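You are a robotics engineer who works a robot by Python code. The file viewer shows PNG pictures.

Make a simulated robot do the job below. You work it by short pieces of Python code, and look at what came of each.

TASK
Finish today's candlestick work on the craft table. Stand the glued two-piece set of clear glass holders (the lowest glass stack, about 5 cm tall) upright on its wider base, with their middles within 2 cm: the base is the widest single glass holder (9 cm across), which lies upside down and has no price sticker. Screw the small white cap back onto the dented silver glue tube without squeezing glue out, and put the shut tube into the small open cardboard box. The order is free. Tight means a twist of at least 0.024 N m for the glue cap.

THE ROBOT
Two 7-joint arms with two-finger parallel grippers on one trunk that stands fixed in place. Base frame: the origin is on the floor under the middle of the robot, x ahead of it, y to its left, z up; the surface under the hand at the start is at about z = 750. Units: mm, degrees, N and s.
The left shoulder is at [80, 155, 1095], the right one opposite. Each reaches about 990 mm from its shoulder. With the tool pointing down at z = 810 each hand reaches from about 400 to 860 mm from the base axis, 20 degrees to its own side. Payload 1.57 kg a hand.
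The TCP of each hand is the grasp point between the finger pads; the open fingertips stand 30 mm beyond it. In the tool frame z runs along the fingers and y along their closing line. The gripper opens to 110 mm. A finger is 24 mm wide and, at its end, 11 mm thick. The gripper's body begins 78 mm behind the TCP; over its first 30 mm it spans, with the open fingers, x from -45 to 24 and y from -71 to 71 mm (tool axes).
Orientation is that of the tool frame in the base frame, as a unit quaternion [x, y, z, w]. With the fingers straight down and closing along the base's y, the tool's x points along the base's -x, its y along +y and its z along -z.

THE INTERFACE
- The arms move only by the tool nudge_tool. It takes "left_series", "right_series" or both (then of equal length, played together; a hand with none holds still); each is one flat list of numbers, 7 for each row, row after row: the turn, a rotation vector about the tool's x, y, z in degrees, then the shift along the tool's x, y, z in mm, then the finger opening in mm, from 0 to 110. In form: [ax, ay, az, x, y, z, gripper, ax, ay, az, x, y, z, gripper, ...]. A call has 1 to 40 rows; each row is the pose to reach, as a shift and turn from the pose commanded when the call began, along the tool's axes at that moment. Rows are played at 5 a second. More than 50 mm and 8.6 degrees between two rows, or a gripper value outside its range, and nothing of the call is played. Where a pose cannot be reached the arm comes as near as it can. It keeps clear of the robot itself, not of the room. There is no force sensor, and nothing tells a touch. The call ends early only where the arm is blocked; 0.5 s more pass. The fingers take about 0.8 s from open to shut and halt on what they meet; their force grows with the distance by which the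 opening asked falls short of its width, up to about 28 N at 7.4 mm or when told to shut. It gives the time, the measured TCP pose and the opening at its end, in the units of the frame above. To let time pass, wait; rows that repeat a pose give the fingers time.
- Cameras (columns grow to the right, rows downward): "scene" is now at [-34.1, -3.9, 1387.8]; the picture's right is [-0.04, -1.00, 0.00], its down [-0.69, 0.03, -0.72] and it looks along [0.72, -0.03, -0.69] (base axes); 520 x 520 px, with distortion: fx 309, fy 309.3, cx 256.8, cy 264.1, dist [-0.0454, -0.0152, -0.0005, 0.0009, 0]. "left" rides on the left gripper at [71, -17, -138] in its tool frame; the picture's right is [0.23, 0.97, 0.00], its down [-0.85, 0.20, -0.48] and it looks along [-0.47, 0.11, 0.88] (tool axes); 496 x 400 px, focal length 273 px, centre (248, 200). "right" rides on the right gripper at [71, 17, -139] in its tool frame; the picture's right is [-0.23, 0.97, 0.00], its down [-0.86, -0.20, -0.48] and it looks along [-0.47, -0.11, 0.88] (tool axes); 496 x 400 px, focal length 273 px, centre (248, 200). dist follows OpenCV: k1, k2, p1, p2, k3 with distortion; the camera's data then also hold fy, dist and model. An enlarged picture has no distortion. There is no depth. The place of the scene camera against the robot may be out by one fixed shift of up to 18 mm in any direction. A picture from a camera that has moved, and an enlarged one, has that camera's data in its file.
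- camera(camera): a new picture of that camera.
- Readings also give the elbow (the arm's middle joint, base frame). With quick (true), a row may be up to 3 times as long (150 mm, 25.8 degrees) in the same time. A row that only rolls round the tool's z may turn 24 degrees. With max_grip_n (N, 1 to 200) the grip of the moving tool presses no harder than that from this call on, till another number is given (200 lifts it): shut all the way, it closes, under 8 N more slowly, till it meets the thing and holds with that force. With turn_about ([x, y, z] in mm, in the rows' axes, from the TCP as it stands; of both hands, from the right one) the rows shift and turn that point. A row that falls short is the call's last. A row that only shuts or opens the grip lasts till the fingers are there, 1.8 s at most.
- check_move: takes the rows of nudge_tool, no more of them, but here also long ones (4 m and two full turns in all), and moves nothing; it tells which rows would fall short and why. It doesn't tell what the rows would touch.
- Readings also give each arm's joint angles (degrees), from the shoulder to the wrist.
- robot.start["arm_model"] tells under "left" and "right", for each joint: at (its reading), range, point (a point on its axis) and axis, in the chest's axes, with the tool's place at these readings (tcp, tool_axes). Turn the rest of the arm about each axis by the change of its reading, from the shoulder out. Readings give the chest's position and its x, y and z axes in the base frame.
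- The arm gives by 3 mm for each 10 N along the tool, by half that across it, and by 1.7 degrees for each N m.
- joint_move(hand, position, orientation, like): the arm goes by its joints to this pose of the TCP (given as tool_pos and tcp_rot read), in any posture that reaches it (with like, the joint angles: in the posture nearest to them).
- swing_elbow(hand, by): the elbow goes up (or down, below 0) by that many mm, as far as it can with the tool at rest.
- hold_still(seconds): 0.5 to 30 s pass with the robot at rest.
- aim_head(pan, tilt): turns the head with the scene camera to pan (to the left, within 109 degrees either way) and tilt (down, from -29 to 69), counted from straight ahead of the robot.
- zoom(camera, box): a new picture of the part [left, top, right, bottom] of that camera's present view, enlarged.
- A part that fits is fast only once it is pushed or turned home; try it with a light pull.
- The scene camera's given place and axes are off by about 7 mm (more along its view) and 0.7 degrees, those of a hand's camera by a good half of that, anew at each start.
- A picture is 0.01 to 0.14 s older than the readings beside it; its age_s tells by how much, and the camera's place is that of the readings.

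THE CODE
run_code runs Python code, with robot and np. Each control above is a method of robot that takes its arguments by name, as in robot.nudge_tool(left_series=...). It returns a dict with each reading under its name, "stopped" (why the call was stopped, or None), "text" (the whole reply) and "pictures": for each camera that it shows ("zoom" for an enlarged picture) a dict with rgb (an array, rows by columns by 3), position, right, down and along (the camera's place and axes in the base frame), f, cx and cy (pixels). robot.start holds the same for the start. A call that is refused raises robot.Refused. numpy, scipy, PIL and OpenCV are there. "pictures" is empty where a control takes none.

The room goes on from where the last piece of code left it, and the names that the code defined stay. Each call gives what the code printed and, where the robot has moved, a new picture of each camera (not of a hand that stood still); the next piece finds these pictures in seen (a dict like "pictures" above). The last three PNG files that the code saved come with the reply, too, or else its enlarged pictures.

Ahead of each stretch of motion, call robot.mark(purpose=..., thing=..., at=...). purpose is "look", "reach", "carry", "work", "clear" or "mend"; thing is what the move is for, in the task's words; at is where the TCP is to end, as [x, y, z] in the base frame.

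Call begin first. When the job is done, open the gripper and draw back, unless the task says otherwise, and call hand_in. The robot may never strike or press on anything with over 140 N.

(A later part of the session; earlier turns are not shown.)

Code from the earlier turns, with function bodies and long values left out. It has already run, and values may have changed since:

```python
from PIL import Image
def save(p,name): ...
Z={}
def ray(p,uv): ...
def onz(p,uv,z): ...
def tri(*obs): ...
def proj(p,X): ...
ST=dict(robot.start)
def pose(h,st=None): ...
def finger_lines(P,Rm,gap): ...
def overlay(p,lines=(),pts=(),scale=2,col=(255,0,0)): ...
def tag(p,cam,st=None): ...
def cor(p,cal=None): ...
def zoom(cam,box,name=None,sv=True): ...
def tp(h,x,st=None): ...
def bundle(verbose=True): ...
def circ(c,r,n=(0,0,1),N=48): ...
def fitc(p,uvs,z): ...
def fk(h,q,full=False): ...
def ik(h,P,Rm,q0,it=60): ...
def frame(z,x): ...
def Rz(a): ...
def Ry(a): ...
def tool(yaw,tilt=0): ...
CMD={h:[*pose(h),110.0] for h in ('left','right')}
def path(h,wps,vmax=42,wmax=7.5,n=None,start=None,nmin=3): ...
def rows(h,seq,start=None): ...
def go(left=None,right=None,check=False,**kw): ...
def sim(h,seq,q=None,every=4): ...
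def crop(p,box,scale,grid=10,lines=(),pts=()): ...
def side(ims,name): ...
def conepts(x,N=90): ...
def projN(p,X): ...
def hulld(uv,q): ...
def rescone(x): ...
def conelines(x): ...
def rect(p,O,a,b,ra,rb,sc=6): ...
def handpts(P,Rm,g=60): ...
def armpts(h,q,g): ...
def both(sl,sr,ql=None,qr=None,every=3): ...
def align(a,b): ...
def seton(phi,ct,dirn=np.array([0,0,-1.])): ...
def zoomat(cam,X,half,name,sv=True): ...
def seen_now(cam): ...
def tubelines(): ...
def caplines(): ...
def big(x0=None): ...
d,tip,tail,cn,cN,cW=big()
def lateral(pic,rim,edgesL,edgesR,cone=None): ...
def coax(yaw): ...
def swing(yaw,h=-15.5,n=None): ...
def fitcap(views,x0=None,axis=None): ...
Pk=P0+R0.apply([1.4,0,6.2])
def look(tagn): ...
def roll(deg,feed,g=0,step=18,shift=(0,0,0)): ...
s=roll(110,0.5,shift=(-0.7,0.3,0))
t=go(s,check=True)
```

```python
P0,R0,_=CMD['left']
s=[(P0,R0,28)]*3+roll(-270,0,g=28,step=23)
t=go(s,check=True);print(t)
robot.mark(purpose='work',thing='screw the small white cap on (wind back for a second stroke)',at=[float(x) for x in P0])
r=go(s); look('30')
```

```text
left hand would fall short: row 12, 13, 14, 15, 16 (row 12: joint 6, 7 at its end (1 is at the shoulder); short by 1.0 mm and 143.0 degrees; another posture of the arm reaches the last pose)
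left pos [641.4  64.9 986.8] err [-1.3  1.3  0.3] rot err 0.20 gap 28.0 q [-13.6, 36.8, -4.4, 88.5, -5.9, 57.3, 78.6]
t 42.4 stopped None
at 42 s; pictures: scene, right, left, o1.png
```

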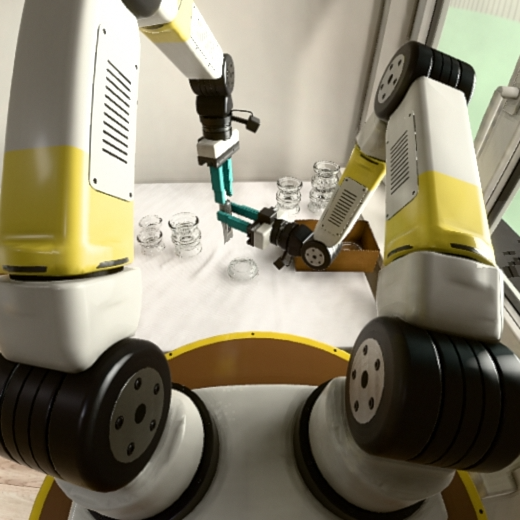

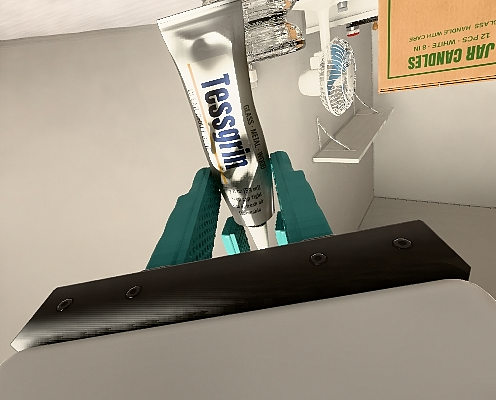

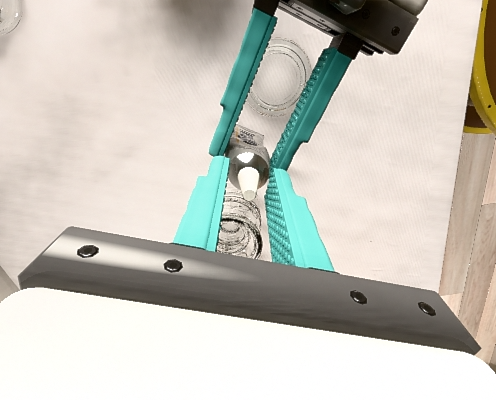

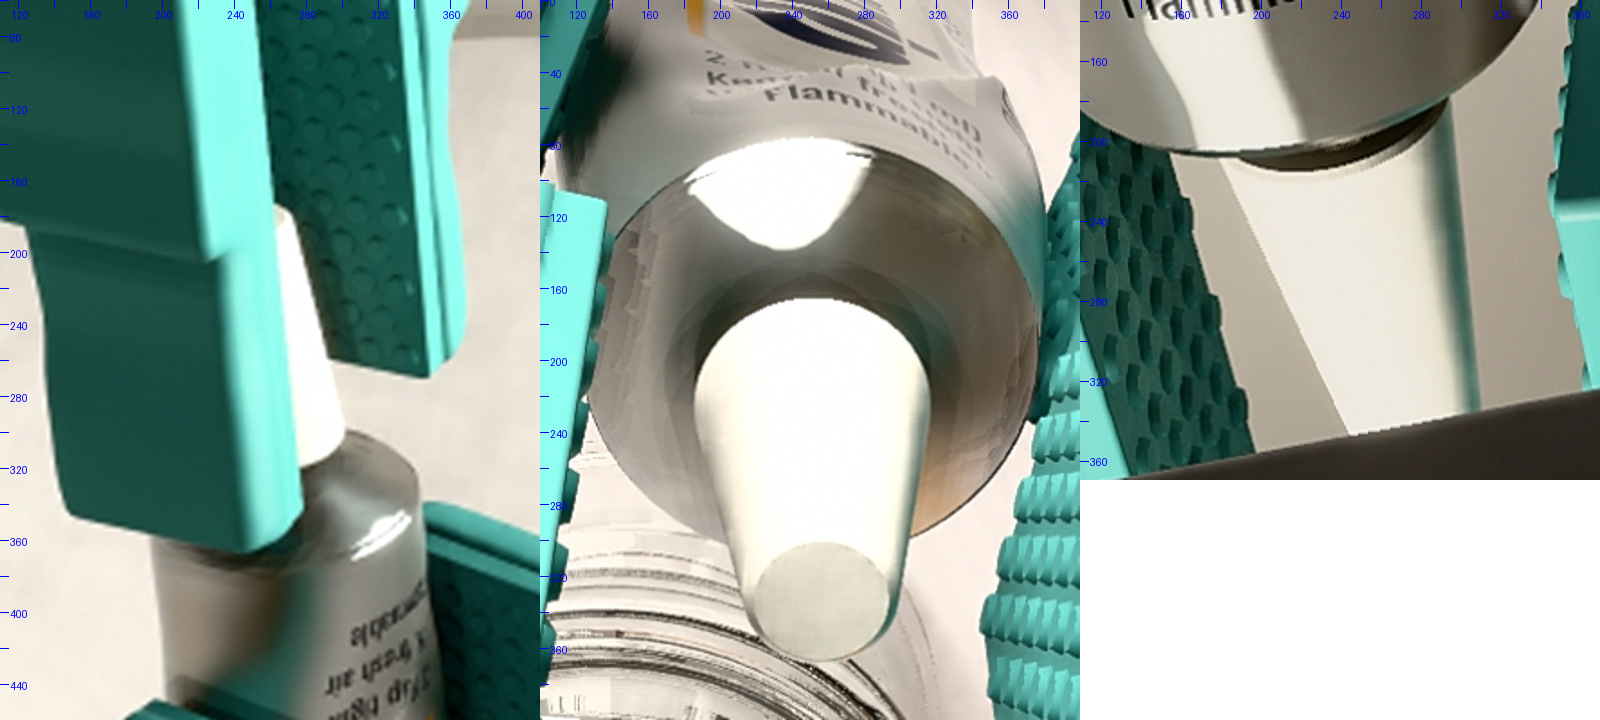

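```python
def rows(h,seq,start=None):
    P0,R0=(start or CMD[h])[:2];o=[];prev=np.zeros(3)
    for P,Rm,g in seq:
        v=np.degrees((R0.inv()*Rm).as_rotvec());n=np.linalg.norm(v)
        if n>1e-6:
            w=v*(1-360/n)
            if np.linalg.norm(w-prev)<np.linalg.norm(v-prev): v=w
        prev=v; o+=list(v)+list(R0.inv().apply(P-P0))+[g]
    return [float(x) for x in o]
V={'s30':([(273,180),(301,298),(275,319.5),(292,313)],None),
'l30':([(185,226),(200,188),(250,165),(298,186),(316.5,226),(213,335),(298,335),(256,367)],None),
'r30':([(180,212),(243,346),(295,182),(310,332)],[(225,219),(200,217),(270,204)])}
M=fitcap(V); P,Rm=pose('left'); print('in left tool',Rm.inv().apply(M-P),'vs tip',M-tip)
ims=[crop(Z[k],(150,165,310,255),3.2,20) for k in ('r24','r26','r27','r28','r29','r30')]
im=Image.new('RGB',(ims[0].width*3,ims[0].height*2))
for i,x in enumerate(ims): im.paste(x,((i%3)*x.width,(i//3)*x.height))
im.save('o1.png')
```

```text
mouth [641.3   63.78 955.61] tilt [-0.73 -0.03] res 0.7596817990098937
in left tool [ 0.2 -0.7 31.2] vs tip [ -0.2   0.  -25. ]
at 42 s; pictures: o1.png
```

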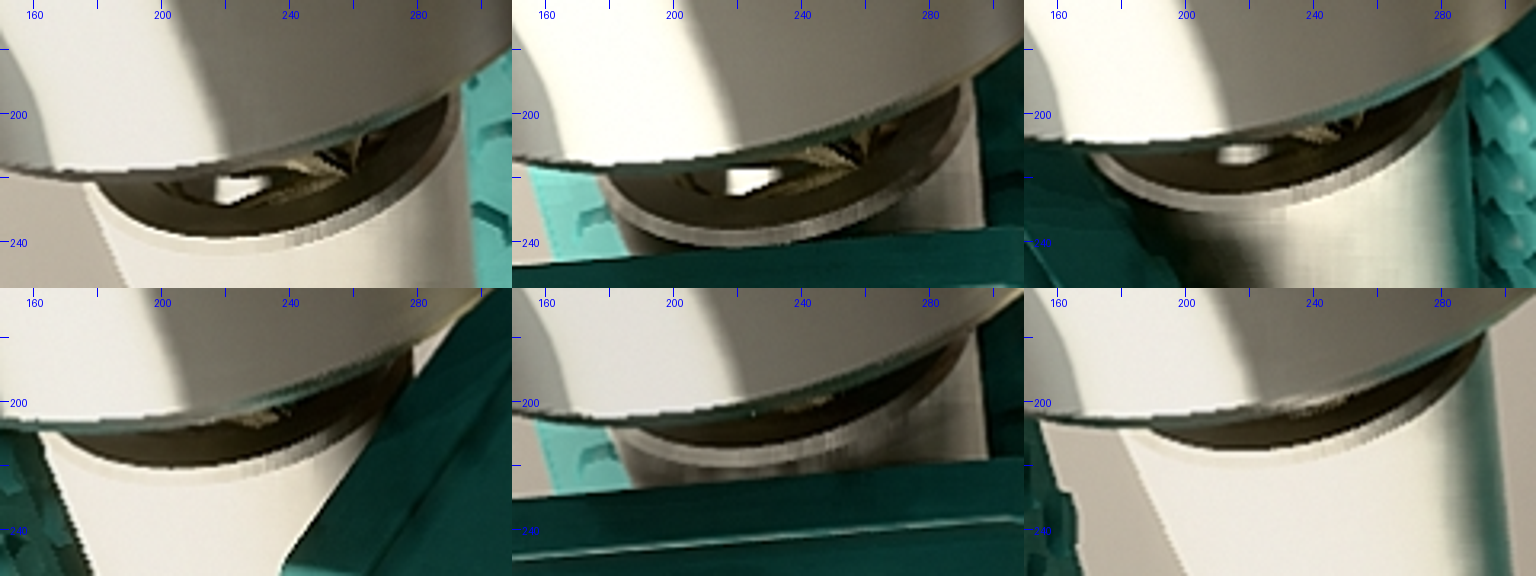

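```python
P0,R0,_=CMD['left']; Pk=P0+R0.apply([0.3,0,0.6])
robot.mark(purpose='work',thing='screw the small white cap on',at=[float(x) for x in Pk])
r=go(left=[(Pk,R0,0)],max_grip_n=5)
s=roll(130,0.3);t=go(s,check=True);print(t)
if t.startswith('every'):
    r=go(s); look('31')
def strip(keys,name='o2.png'):
    side([crop(Z[k],(130,140,330,255),2.6,20) for k in keys],name)
strip(['r30','r31'])
```

```text
left pos [641.3  63.2 987.6] err [-1.2 -0.1  1.7] rot err 0.32 gap 13.5 q [-13.6, 36.9, -4.3, 88.4, -6.0, 57.4, 78.3]
t 44.9 stopped None
every row is in reach
left pos [640.8  62.7 987.3] err [-1.7 -0.6  1.7] rot err 0.20 gap 13.5 q [6.8, 39.5, 26.9, 88.5, -28.0, 61.7, -35.0]
t 47.1 stopped None
at 47 s; pictures: scene, right, left, o1.png, o2.png
```

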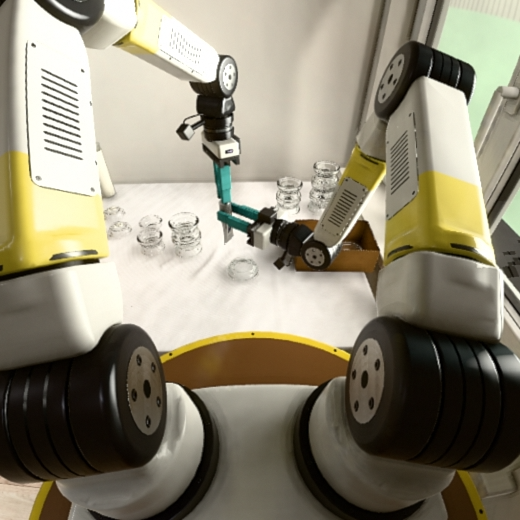

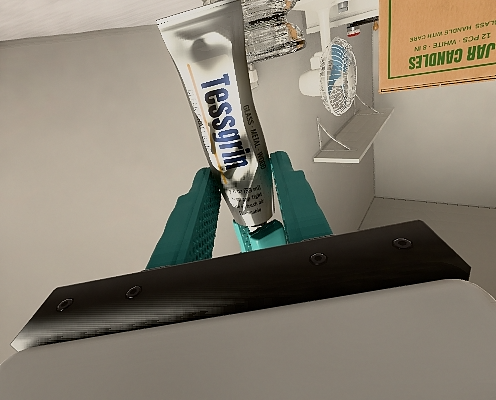

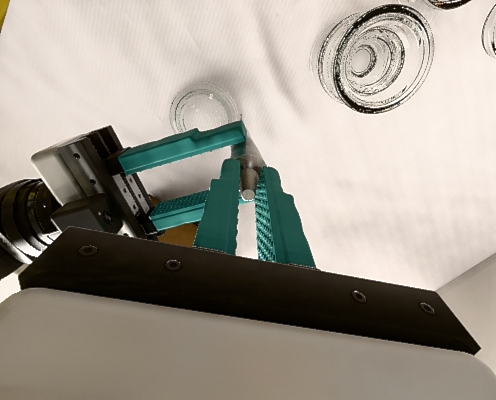

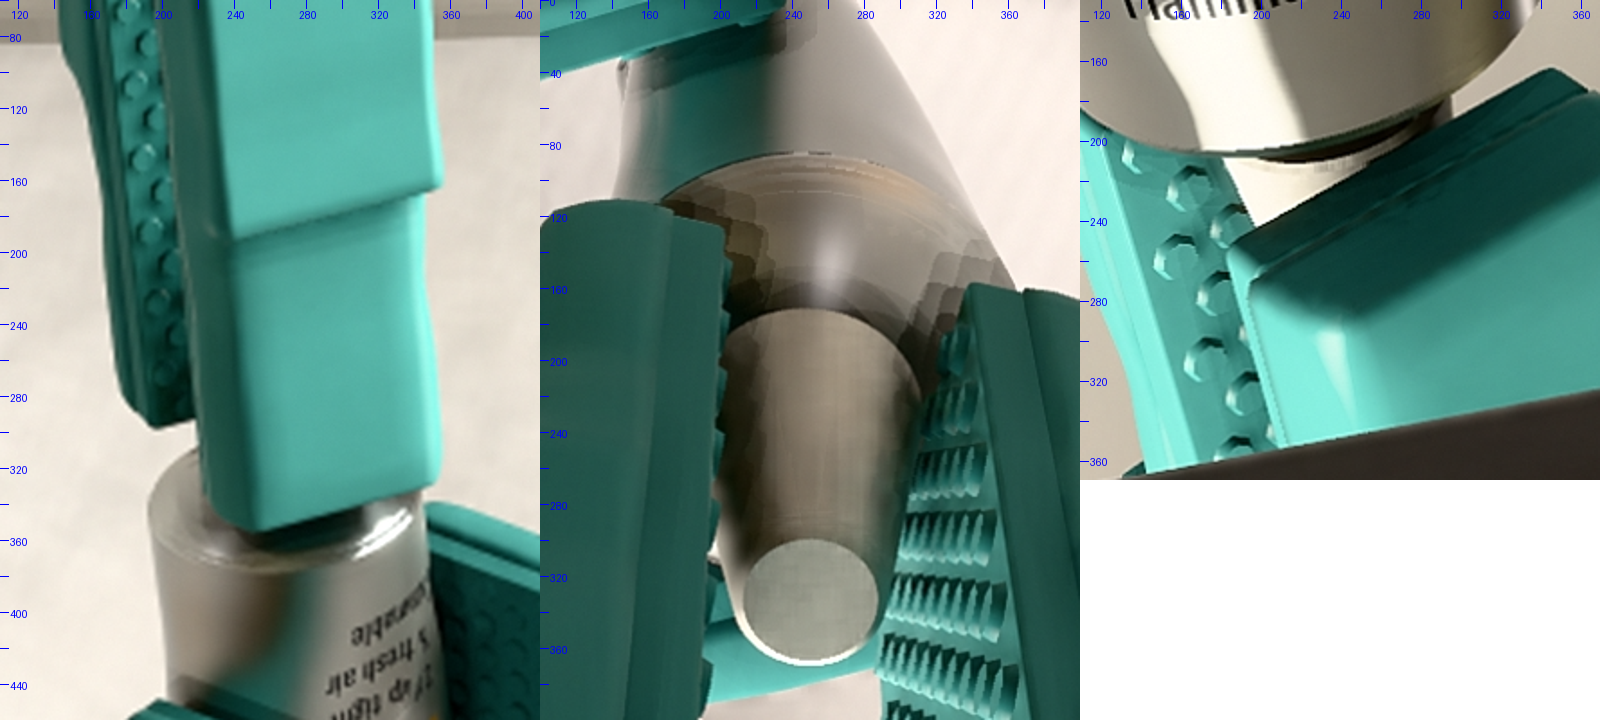

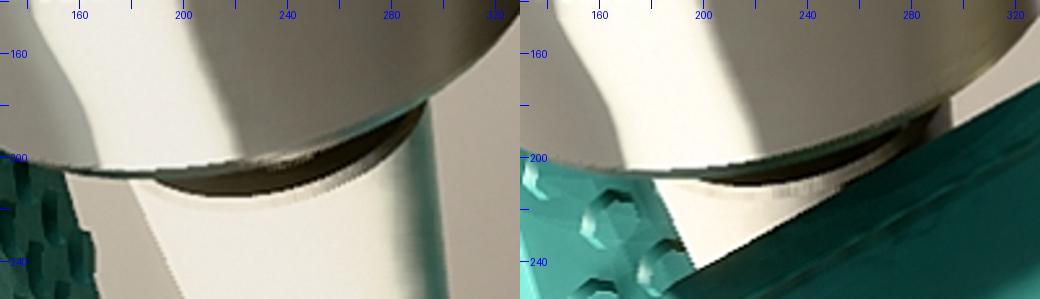

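```python
s=roll(140,0.7);t=go(s,check=True);print(t)
if t.startswith('every'):
    r=go(s); look('32'); strip(['r30','r31','r32'])
```

```text
every row is in reach
left pos [641.5  63.6 987.1] err [-1.   0.3  2.2] rot err 0.11 gap 13.6 q [22.9, 49.3, 55.3, 88.4, -48.7, 71.8, -161.4]
t 49.5 stopped None
at 50 s; pictures: scene, right, left, o1.png, o2.png
```

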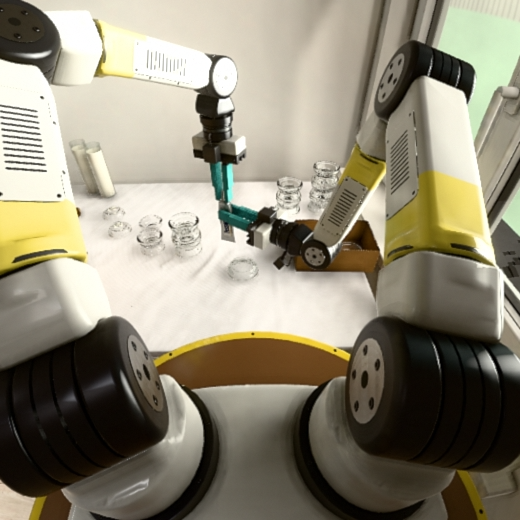

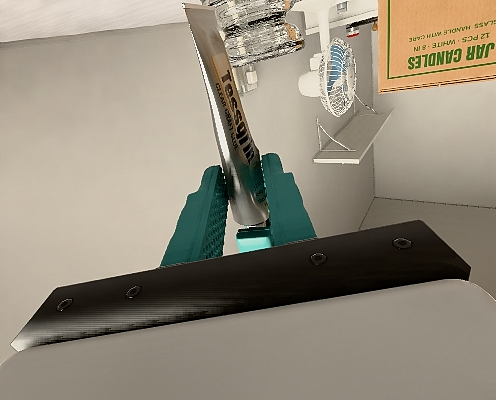

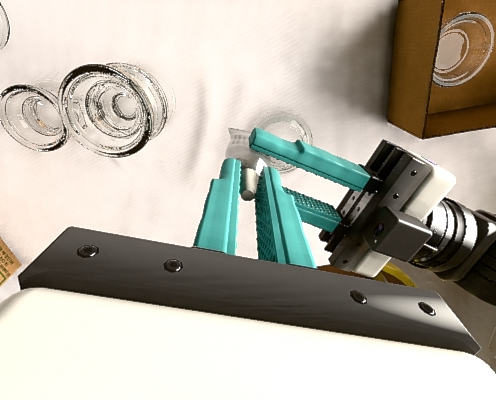

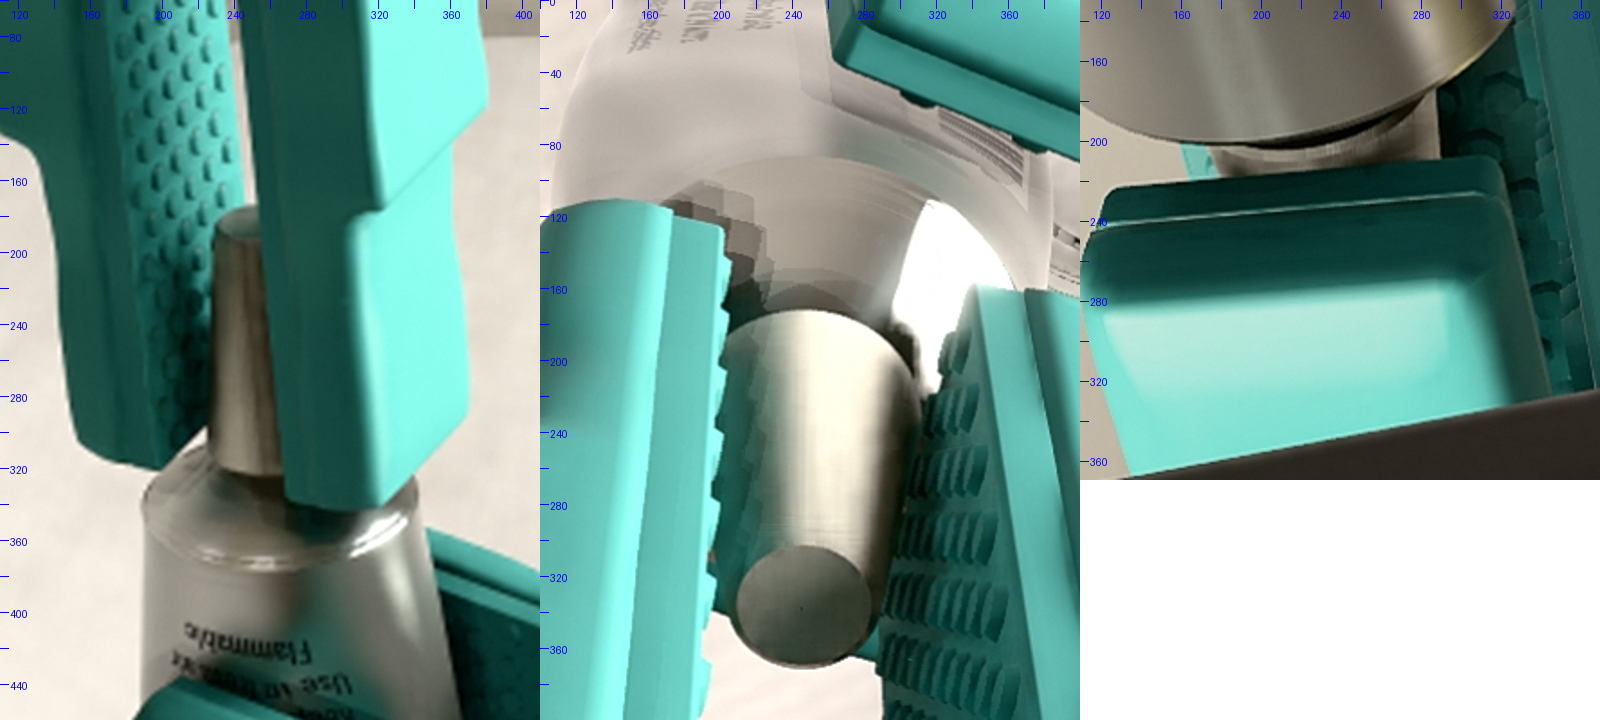

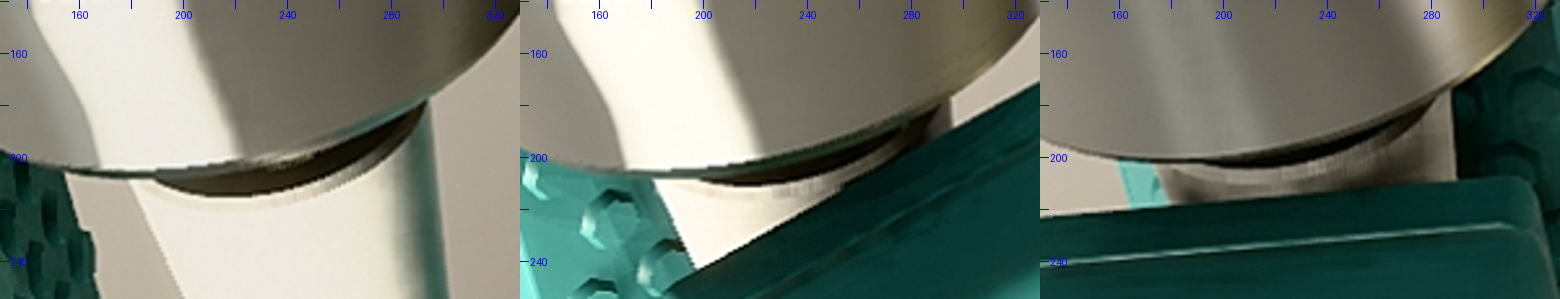

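```python
print(ST['right_finger_gap'],ST['right_tool_pos'])
zoom('right',[130,0,340,260],'r33');zoom('scene',[195,180,265,250],'s33');zoom('left',[200,110,310,200],'l33')
```

```text
32.4 [625.3, 42.6, 921.5]
at 50 s; pictures: r33.png, s33.png, l33.png
```

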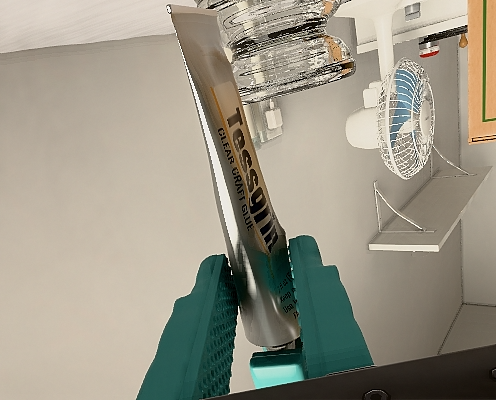

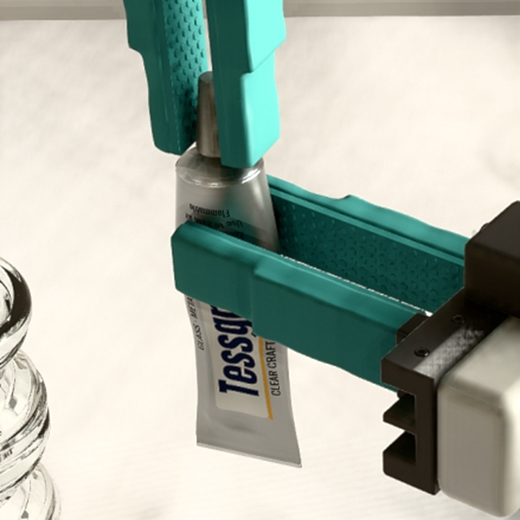

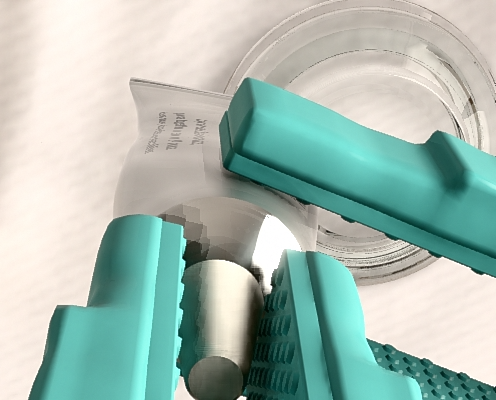

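```python
robot.mark(purpose='work',thing='tighten the small white cap',at=[float(x) for x in CMD['left'][0]])
r=go(right=[tuple(CMD['right'])],max_grip_n=5)
P0,R0,_=CMD['left']
s=[(P0,R0,26)]*3+roll(-105,0,g=26,step=23)
t=go(s,check=True);print(t)
if t.startswith('every'):
    r=go(s); look('34'); strip(['r31','r32','r34'])
```

```text
right pos [625.4  42.1 921.6] err [-1.6  0.7  1.2] rot err 0.14 gap 26.1 q [10.3, 58.1, 6.8, 120.0, -61.4, -76.6, -6.5]
t 50.4 stopped None
every row is in reach
left pos [642.1  64.6 985.9] err [-0.4  1.3  1. ] rot err 0.45 gap 25.5 q [11.9, 41.4, 34.8, 88.5, -33.2, 63.6, -66.2]
t 53.0 stopped None
at 53 s; pictures: scene, right, left, o1.png, o2.png
```

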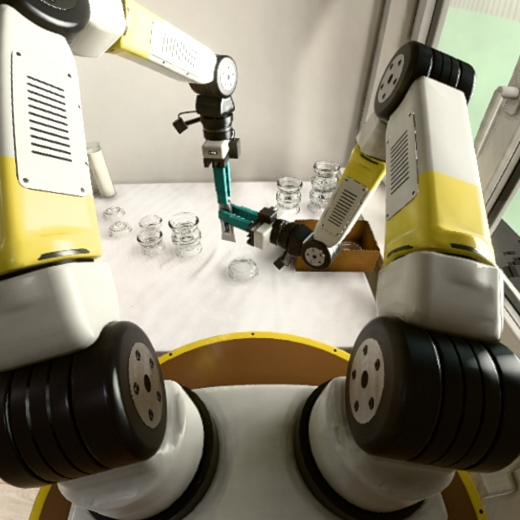

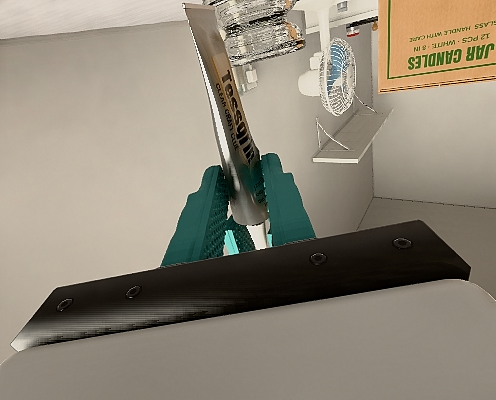

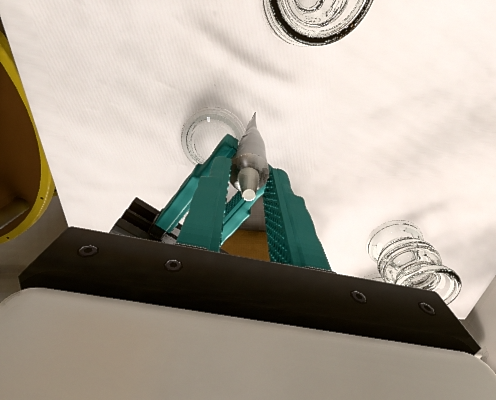

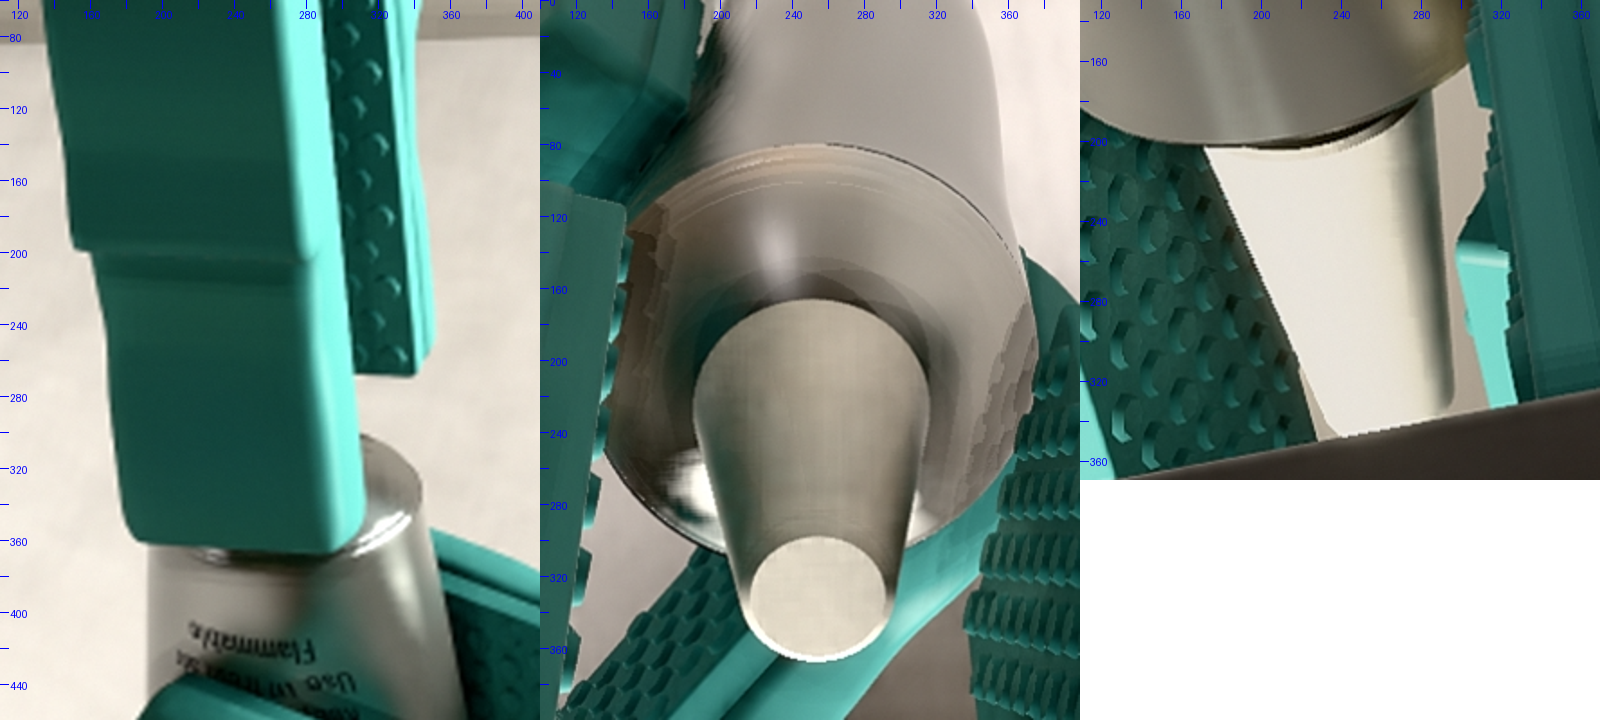

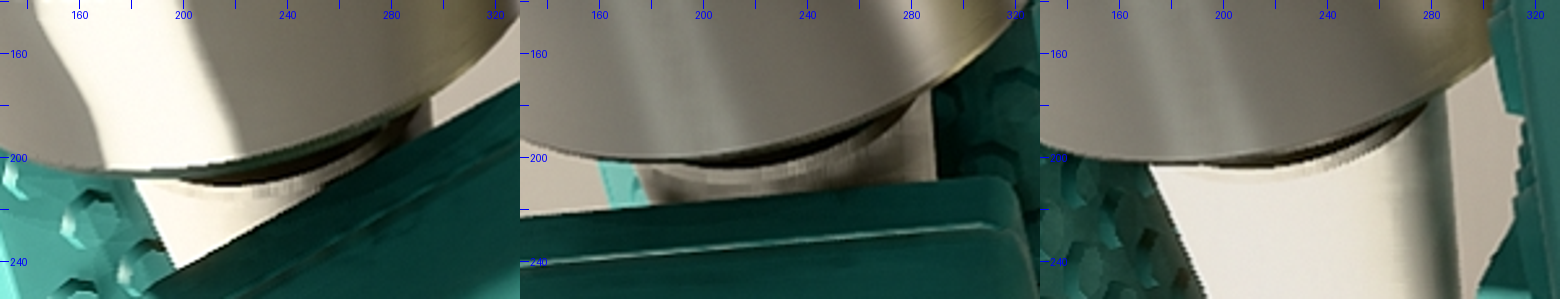

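```python
P0,R0,_=CMD['left']; Pk=P0+R0.apply([0.3,0.3,1.0])
r=go(left=[(Pk,R0,0)],max_grip_n=10)
s=roll(60,0,step=12);t=go(s,check=True);print(t)
if t.startswith('every'):
    r=go(s); print('right gap',ST['right_finger_gap']); look('35'); strip(['r32','r34','r35'])
```

```text
left pos [640.6  64.6 984.5] err [-2.2  1.1  0.6] rot err 0.36 gap 14.0 q [12.0, 41.4, 34.8, 88.7, -33.5, 63.2, -66.5]
t 54.4 stopped None
every row is in reach
left pos [640.8  64.8 984.4] err [-2.   1.3  0.5] rot err 0.27 gap 13.5 q [18.6, 45.4, 46.5, 88.7, -42.3, 67.4, -120.5]
t 56.7 stopped None
right gap 25.7
at 57 s; pictures: scene, right, left, o1.png, o2.png
```

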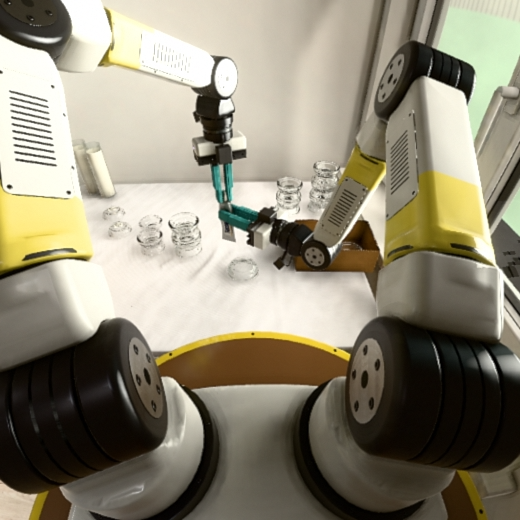

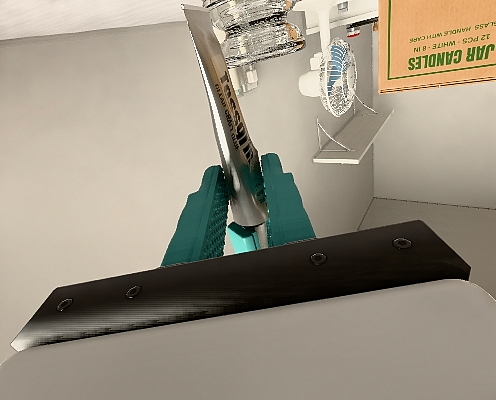

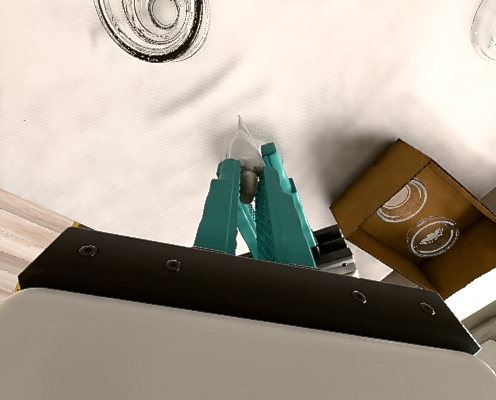

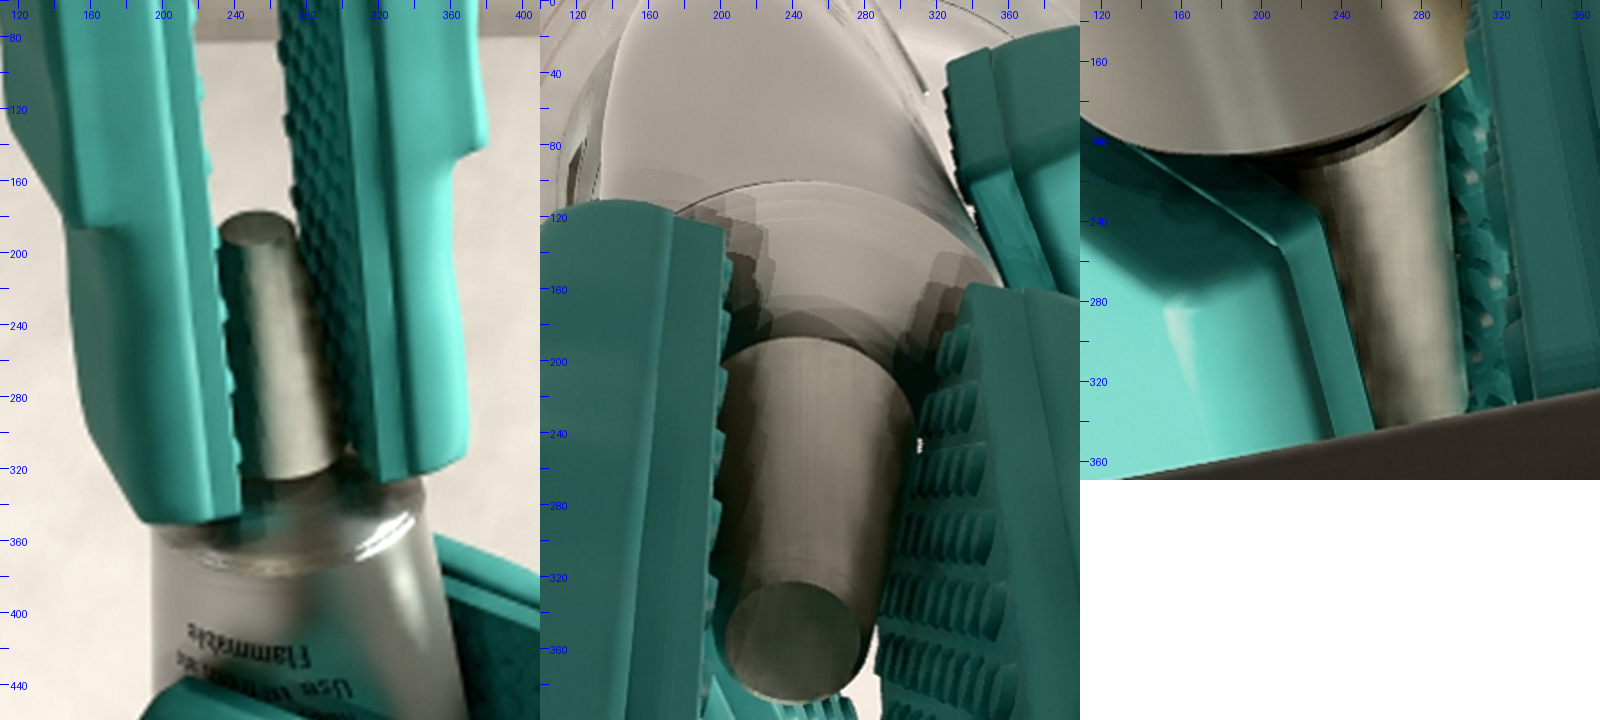

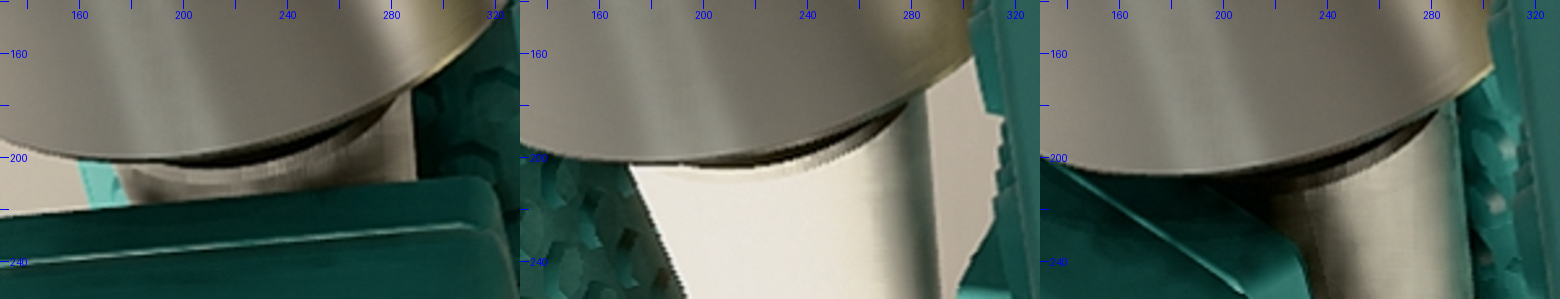

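```python
s=roll(42,0,step=12);t=go(s,check=True);print(t)
if t.startswith('every'):
    r=go(s); print('right gap',ST['right_finger_gap']); look('36'); strip(['r32','r35','r36'])
    side([crop(Z[k],(180,160,360,400),2.8,20) for k in ('s29','s32','s36')],'o3.png')
```

```text
every row is in reach
left pos [640.8  65.  984.3] err [-2.   1.5  0.4] rot err 0.32 gap 13.6 q [23.1, 49.4, 55.4, 88.8, -49.0, 71.3, -158.2]
t 58.1 stopped None
right gap 25.7
at 58 s; pictures: scene, right, left, o1.png, o2.png, o3.png
```

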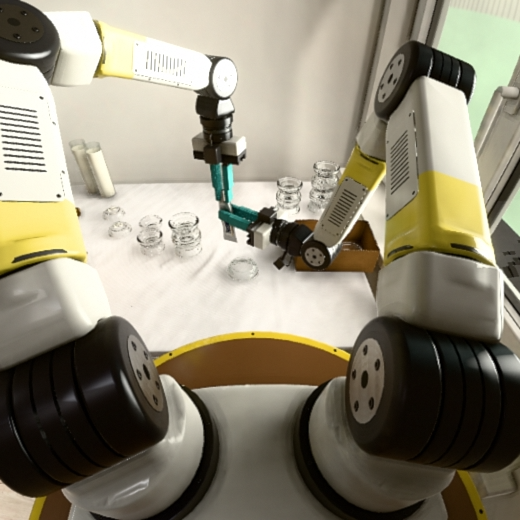

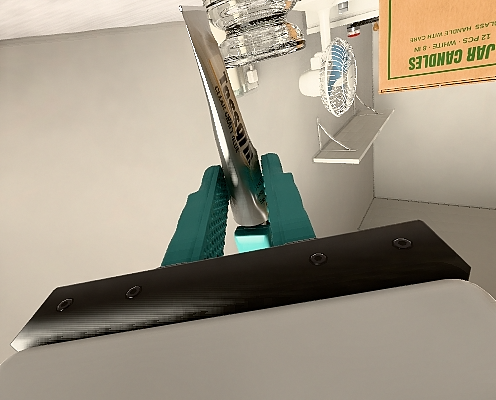

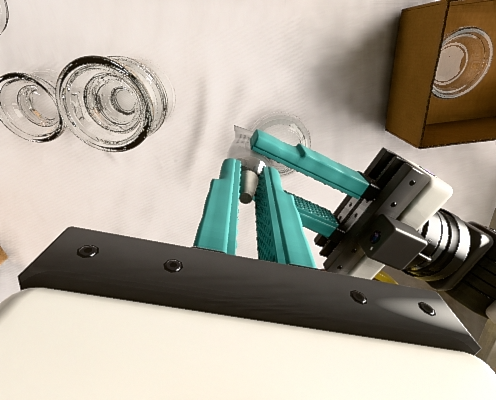

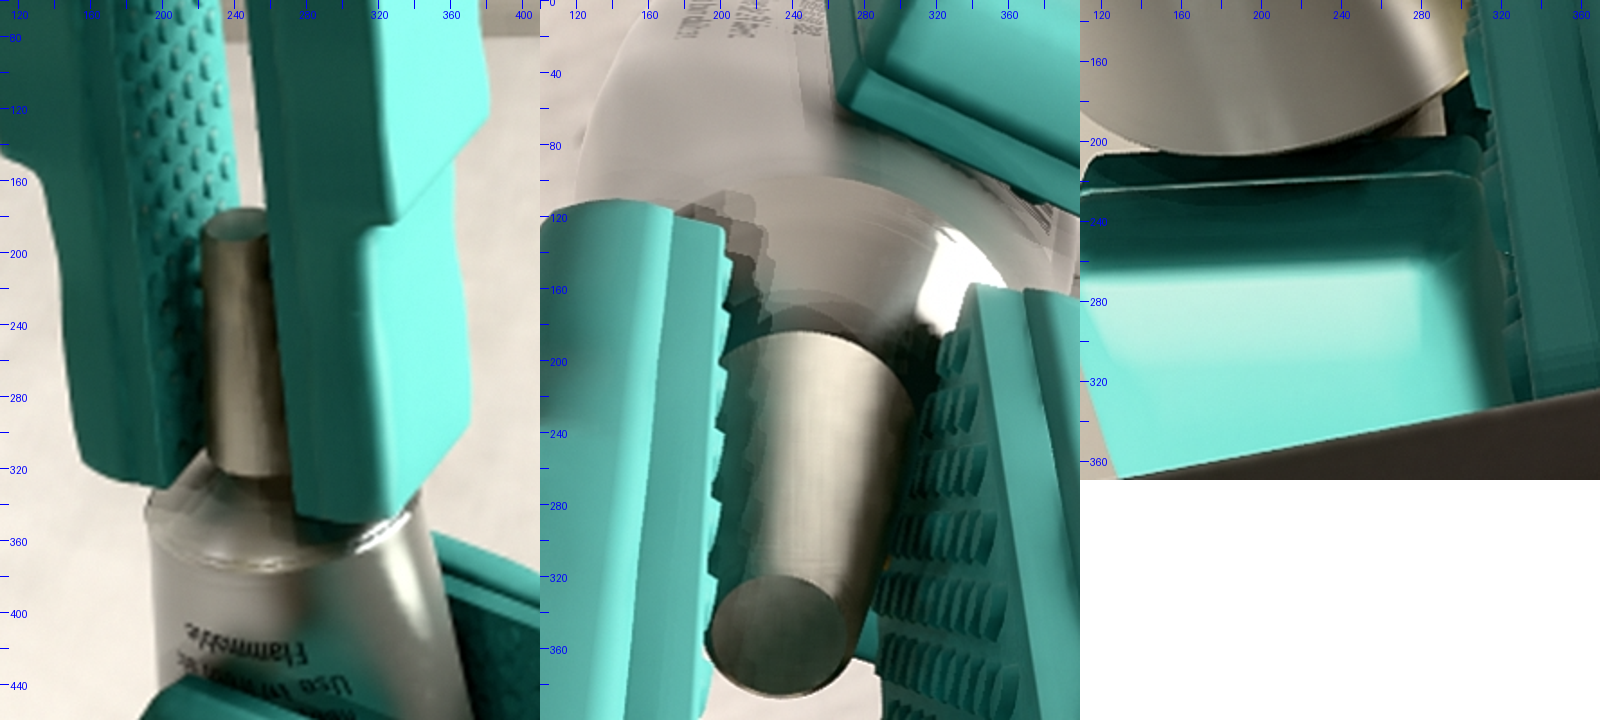

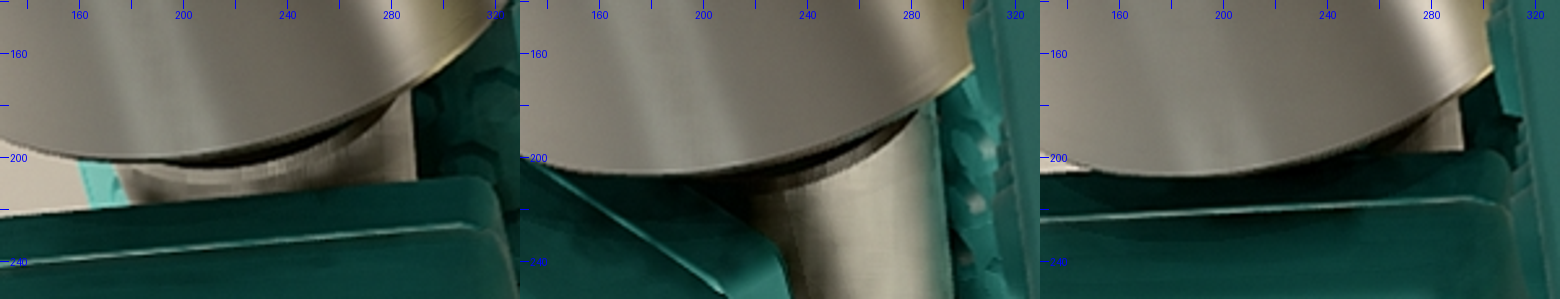

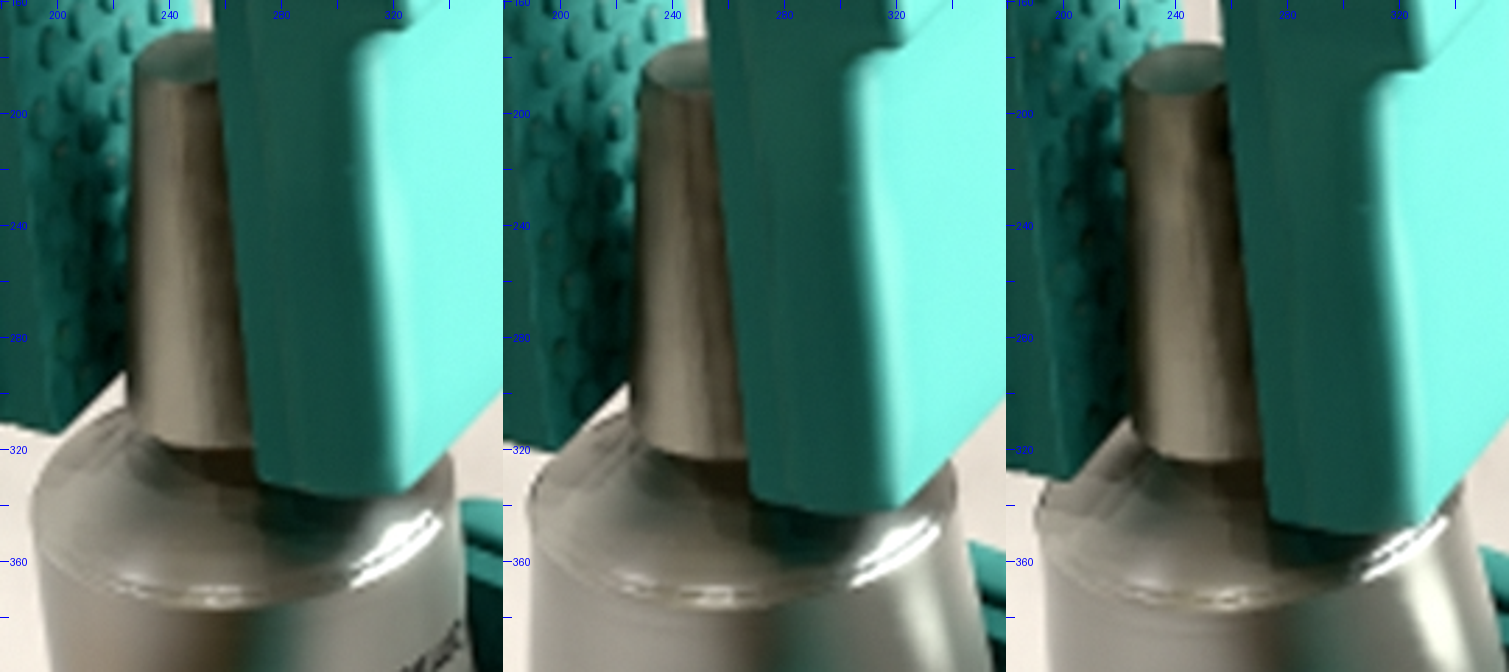

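```python
P0,R0,_=CMD['left']
Pup=P0+[0,8,55]
robot.mark(purpose='clear',thing='small white cap',at=[float(x) for x in Pup])
s=[(P0,R0,40)]*3+path('left',[(P0+[0,0,30],R0*Rz(-5),55),(Pup,R0*Rz(-20),70)],start=(P0,R0,40),vmax=22)
t=go(s,check=True);print(t)
if t.startswith('every'):
    r=go(s)
    zoom('scene',[195,178,265,248],'s37'); zoom('right',[130,0,340,260],'r37')
    zoom('scene',[204,176,244,216],'s38')
```

```text
every row is in reach
left pos [ 642.2   70.9 1040.6] err [-0.6 -0.6  1.7] rot err 0.35 gap 69.4 q [21.4, 43.9, 53.4, 84.8, -42.3, 75.6, -142.9]
t 61.1 stopped None
at 61 s; pictures: scene, right, left, s37.png, r37.png, s38.png
```

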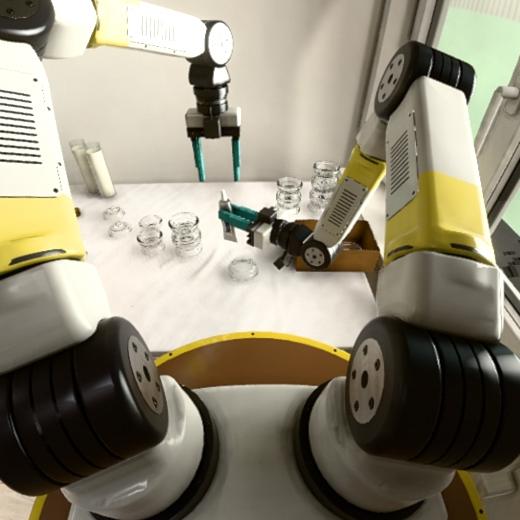

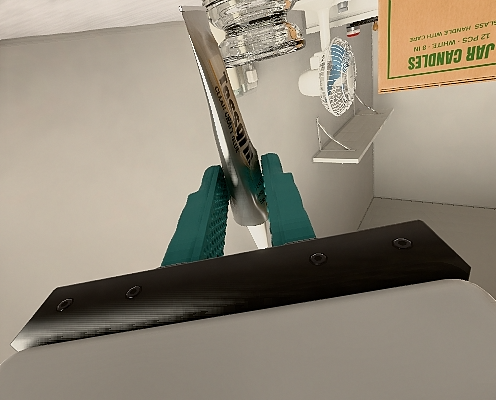

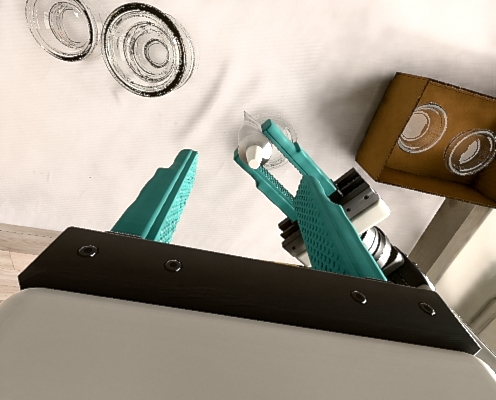

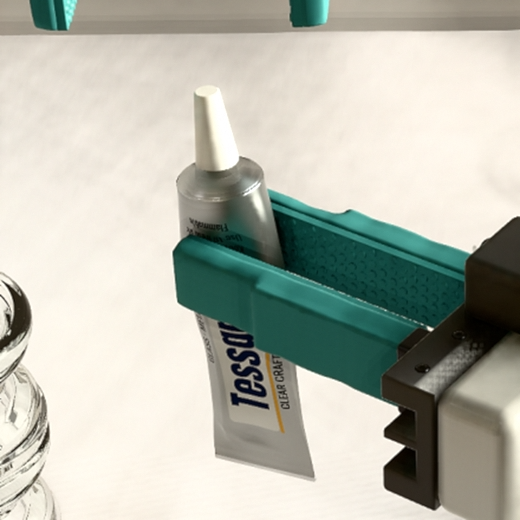

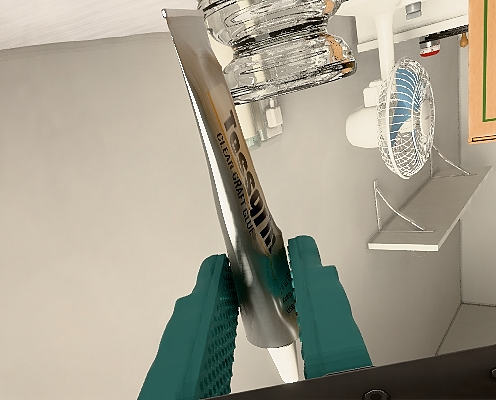

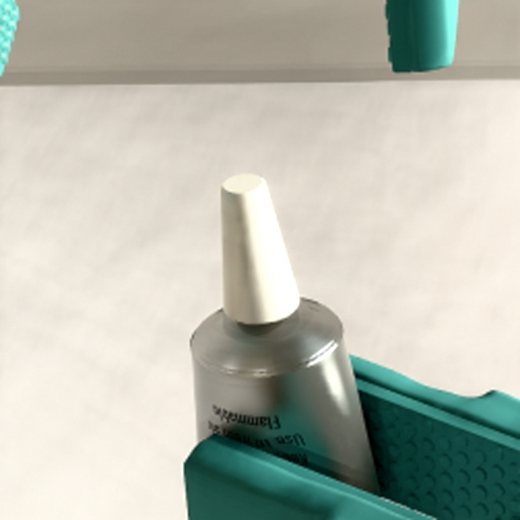

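```python
zoom('left',[345,60,496,215],'l38',False)
side([crop(Z['l38'],(0,0,496,400),1.5,20),crop(Z['r1'],(0,0,496,400),1.5,20)],'o1.png')
t1=tri((cor(Z['s37']),(216,457)),(cor(Z['r37']),(197,10)));t2=tri((cor(Z['s37']),(315,480)),(cor(Z['r37']),(163,10)));print(t1,t2,np.linalg.norm(t1[0]-t2[0]))
ctop=tri((cor(Z['s37']),(207,90)),(cor(Z['r37']),(293,383)));print(ctop)
Pr,Rr=pose('right')
print([Rr.inv().apply(x[0]-Pr) for x in (t1,t2,ctop)])
for z in (765,775,785):
    print(z,fitc(Z['r1'],[(108,210),(125,165),(165,148),(210,165),(231,212),(215,255),(172,276),(128,258)],z),fitc(Z['r1'],[(272,205),(290,160),(338,140),(380,160),(394,200),(375,245),(328,270),(287,250)],z))
print('floor',[onz(cor(Z['r1']),uv,752) for uv in [(67,128),(408,55),(421,277),(122,335)]])
print('rim',[onz(cor(Z['r1']),uv,831) for uv in [(21,133),(446,42),(458,312),(98,376)]])
```

```text
(array([647.3,  73.1, 823.5]), array([0.8, 0.8])) (array([626.7,  35.4, 827.9]), array([0.3, 0.3])) 43.181038908601934
(array([640.5,  64.6, 983. ]), array([1.1, 1.1]))
[array([97.3, -0.8, 37.6]), array([92.9, -5.5, -5.1]), array([-62.2,  -0.4,  26.8])]
765 (array([ 644.7, -292.8]), np.float64(39.083930329119866)) (array([ 664.2, -190.9]), np.float64(38.79587758567702))
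775 (array([ 643.3, -291.4]), np.float64(38.216056408644896)) (array([ 662.4, -191.8]), np.float64(37.93439998876013))
785 (array([ 641.9, -290. ]), np.float64(37.34818248817533)) (array([ 660.6, -192.7]), np.float64(37.072922391823916))
floor [array([ 582.6, -341.7,  752. ]), array([ 592.2, -131.6,  752. ]), array([ 725.9, -138.3,  752. ]), array([ 718. , -350.5,  752. ])]
rim [array([ 579.2, -346.7,  831. ]), array([ 589.2, -129.8,  831. ]), array([ 726.8, -135.3,  831. ]), array([ 716.3, -352.6,  831. ])]
at 61 s; pictures: o1.png
```

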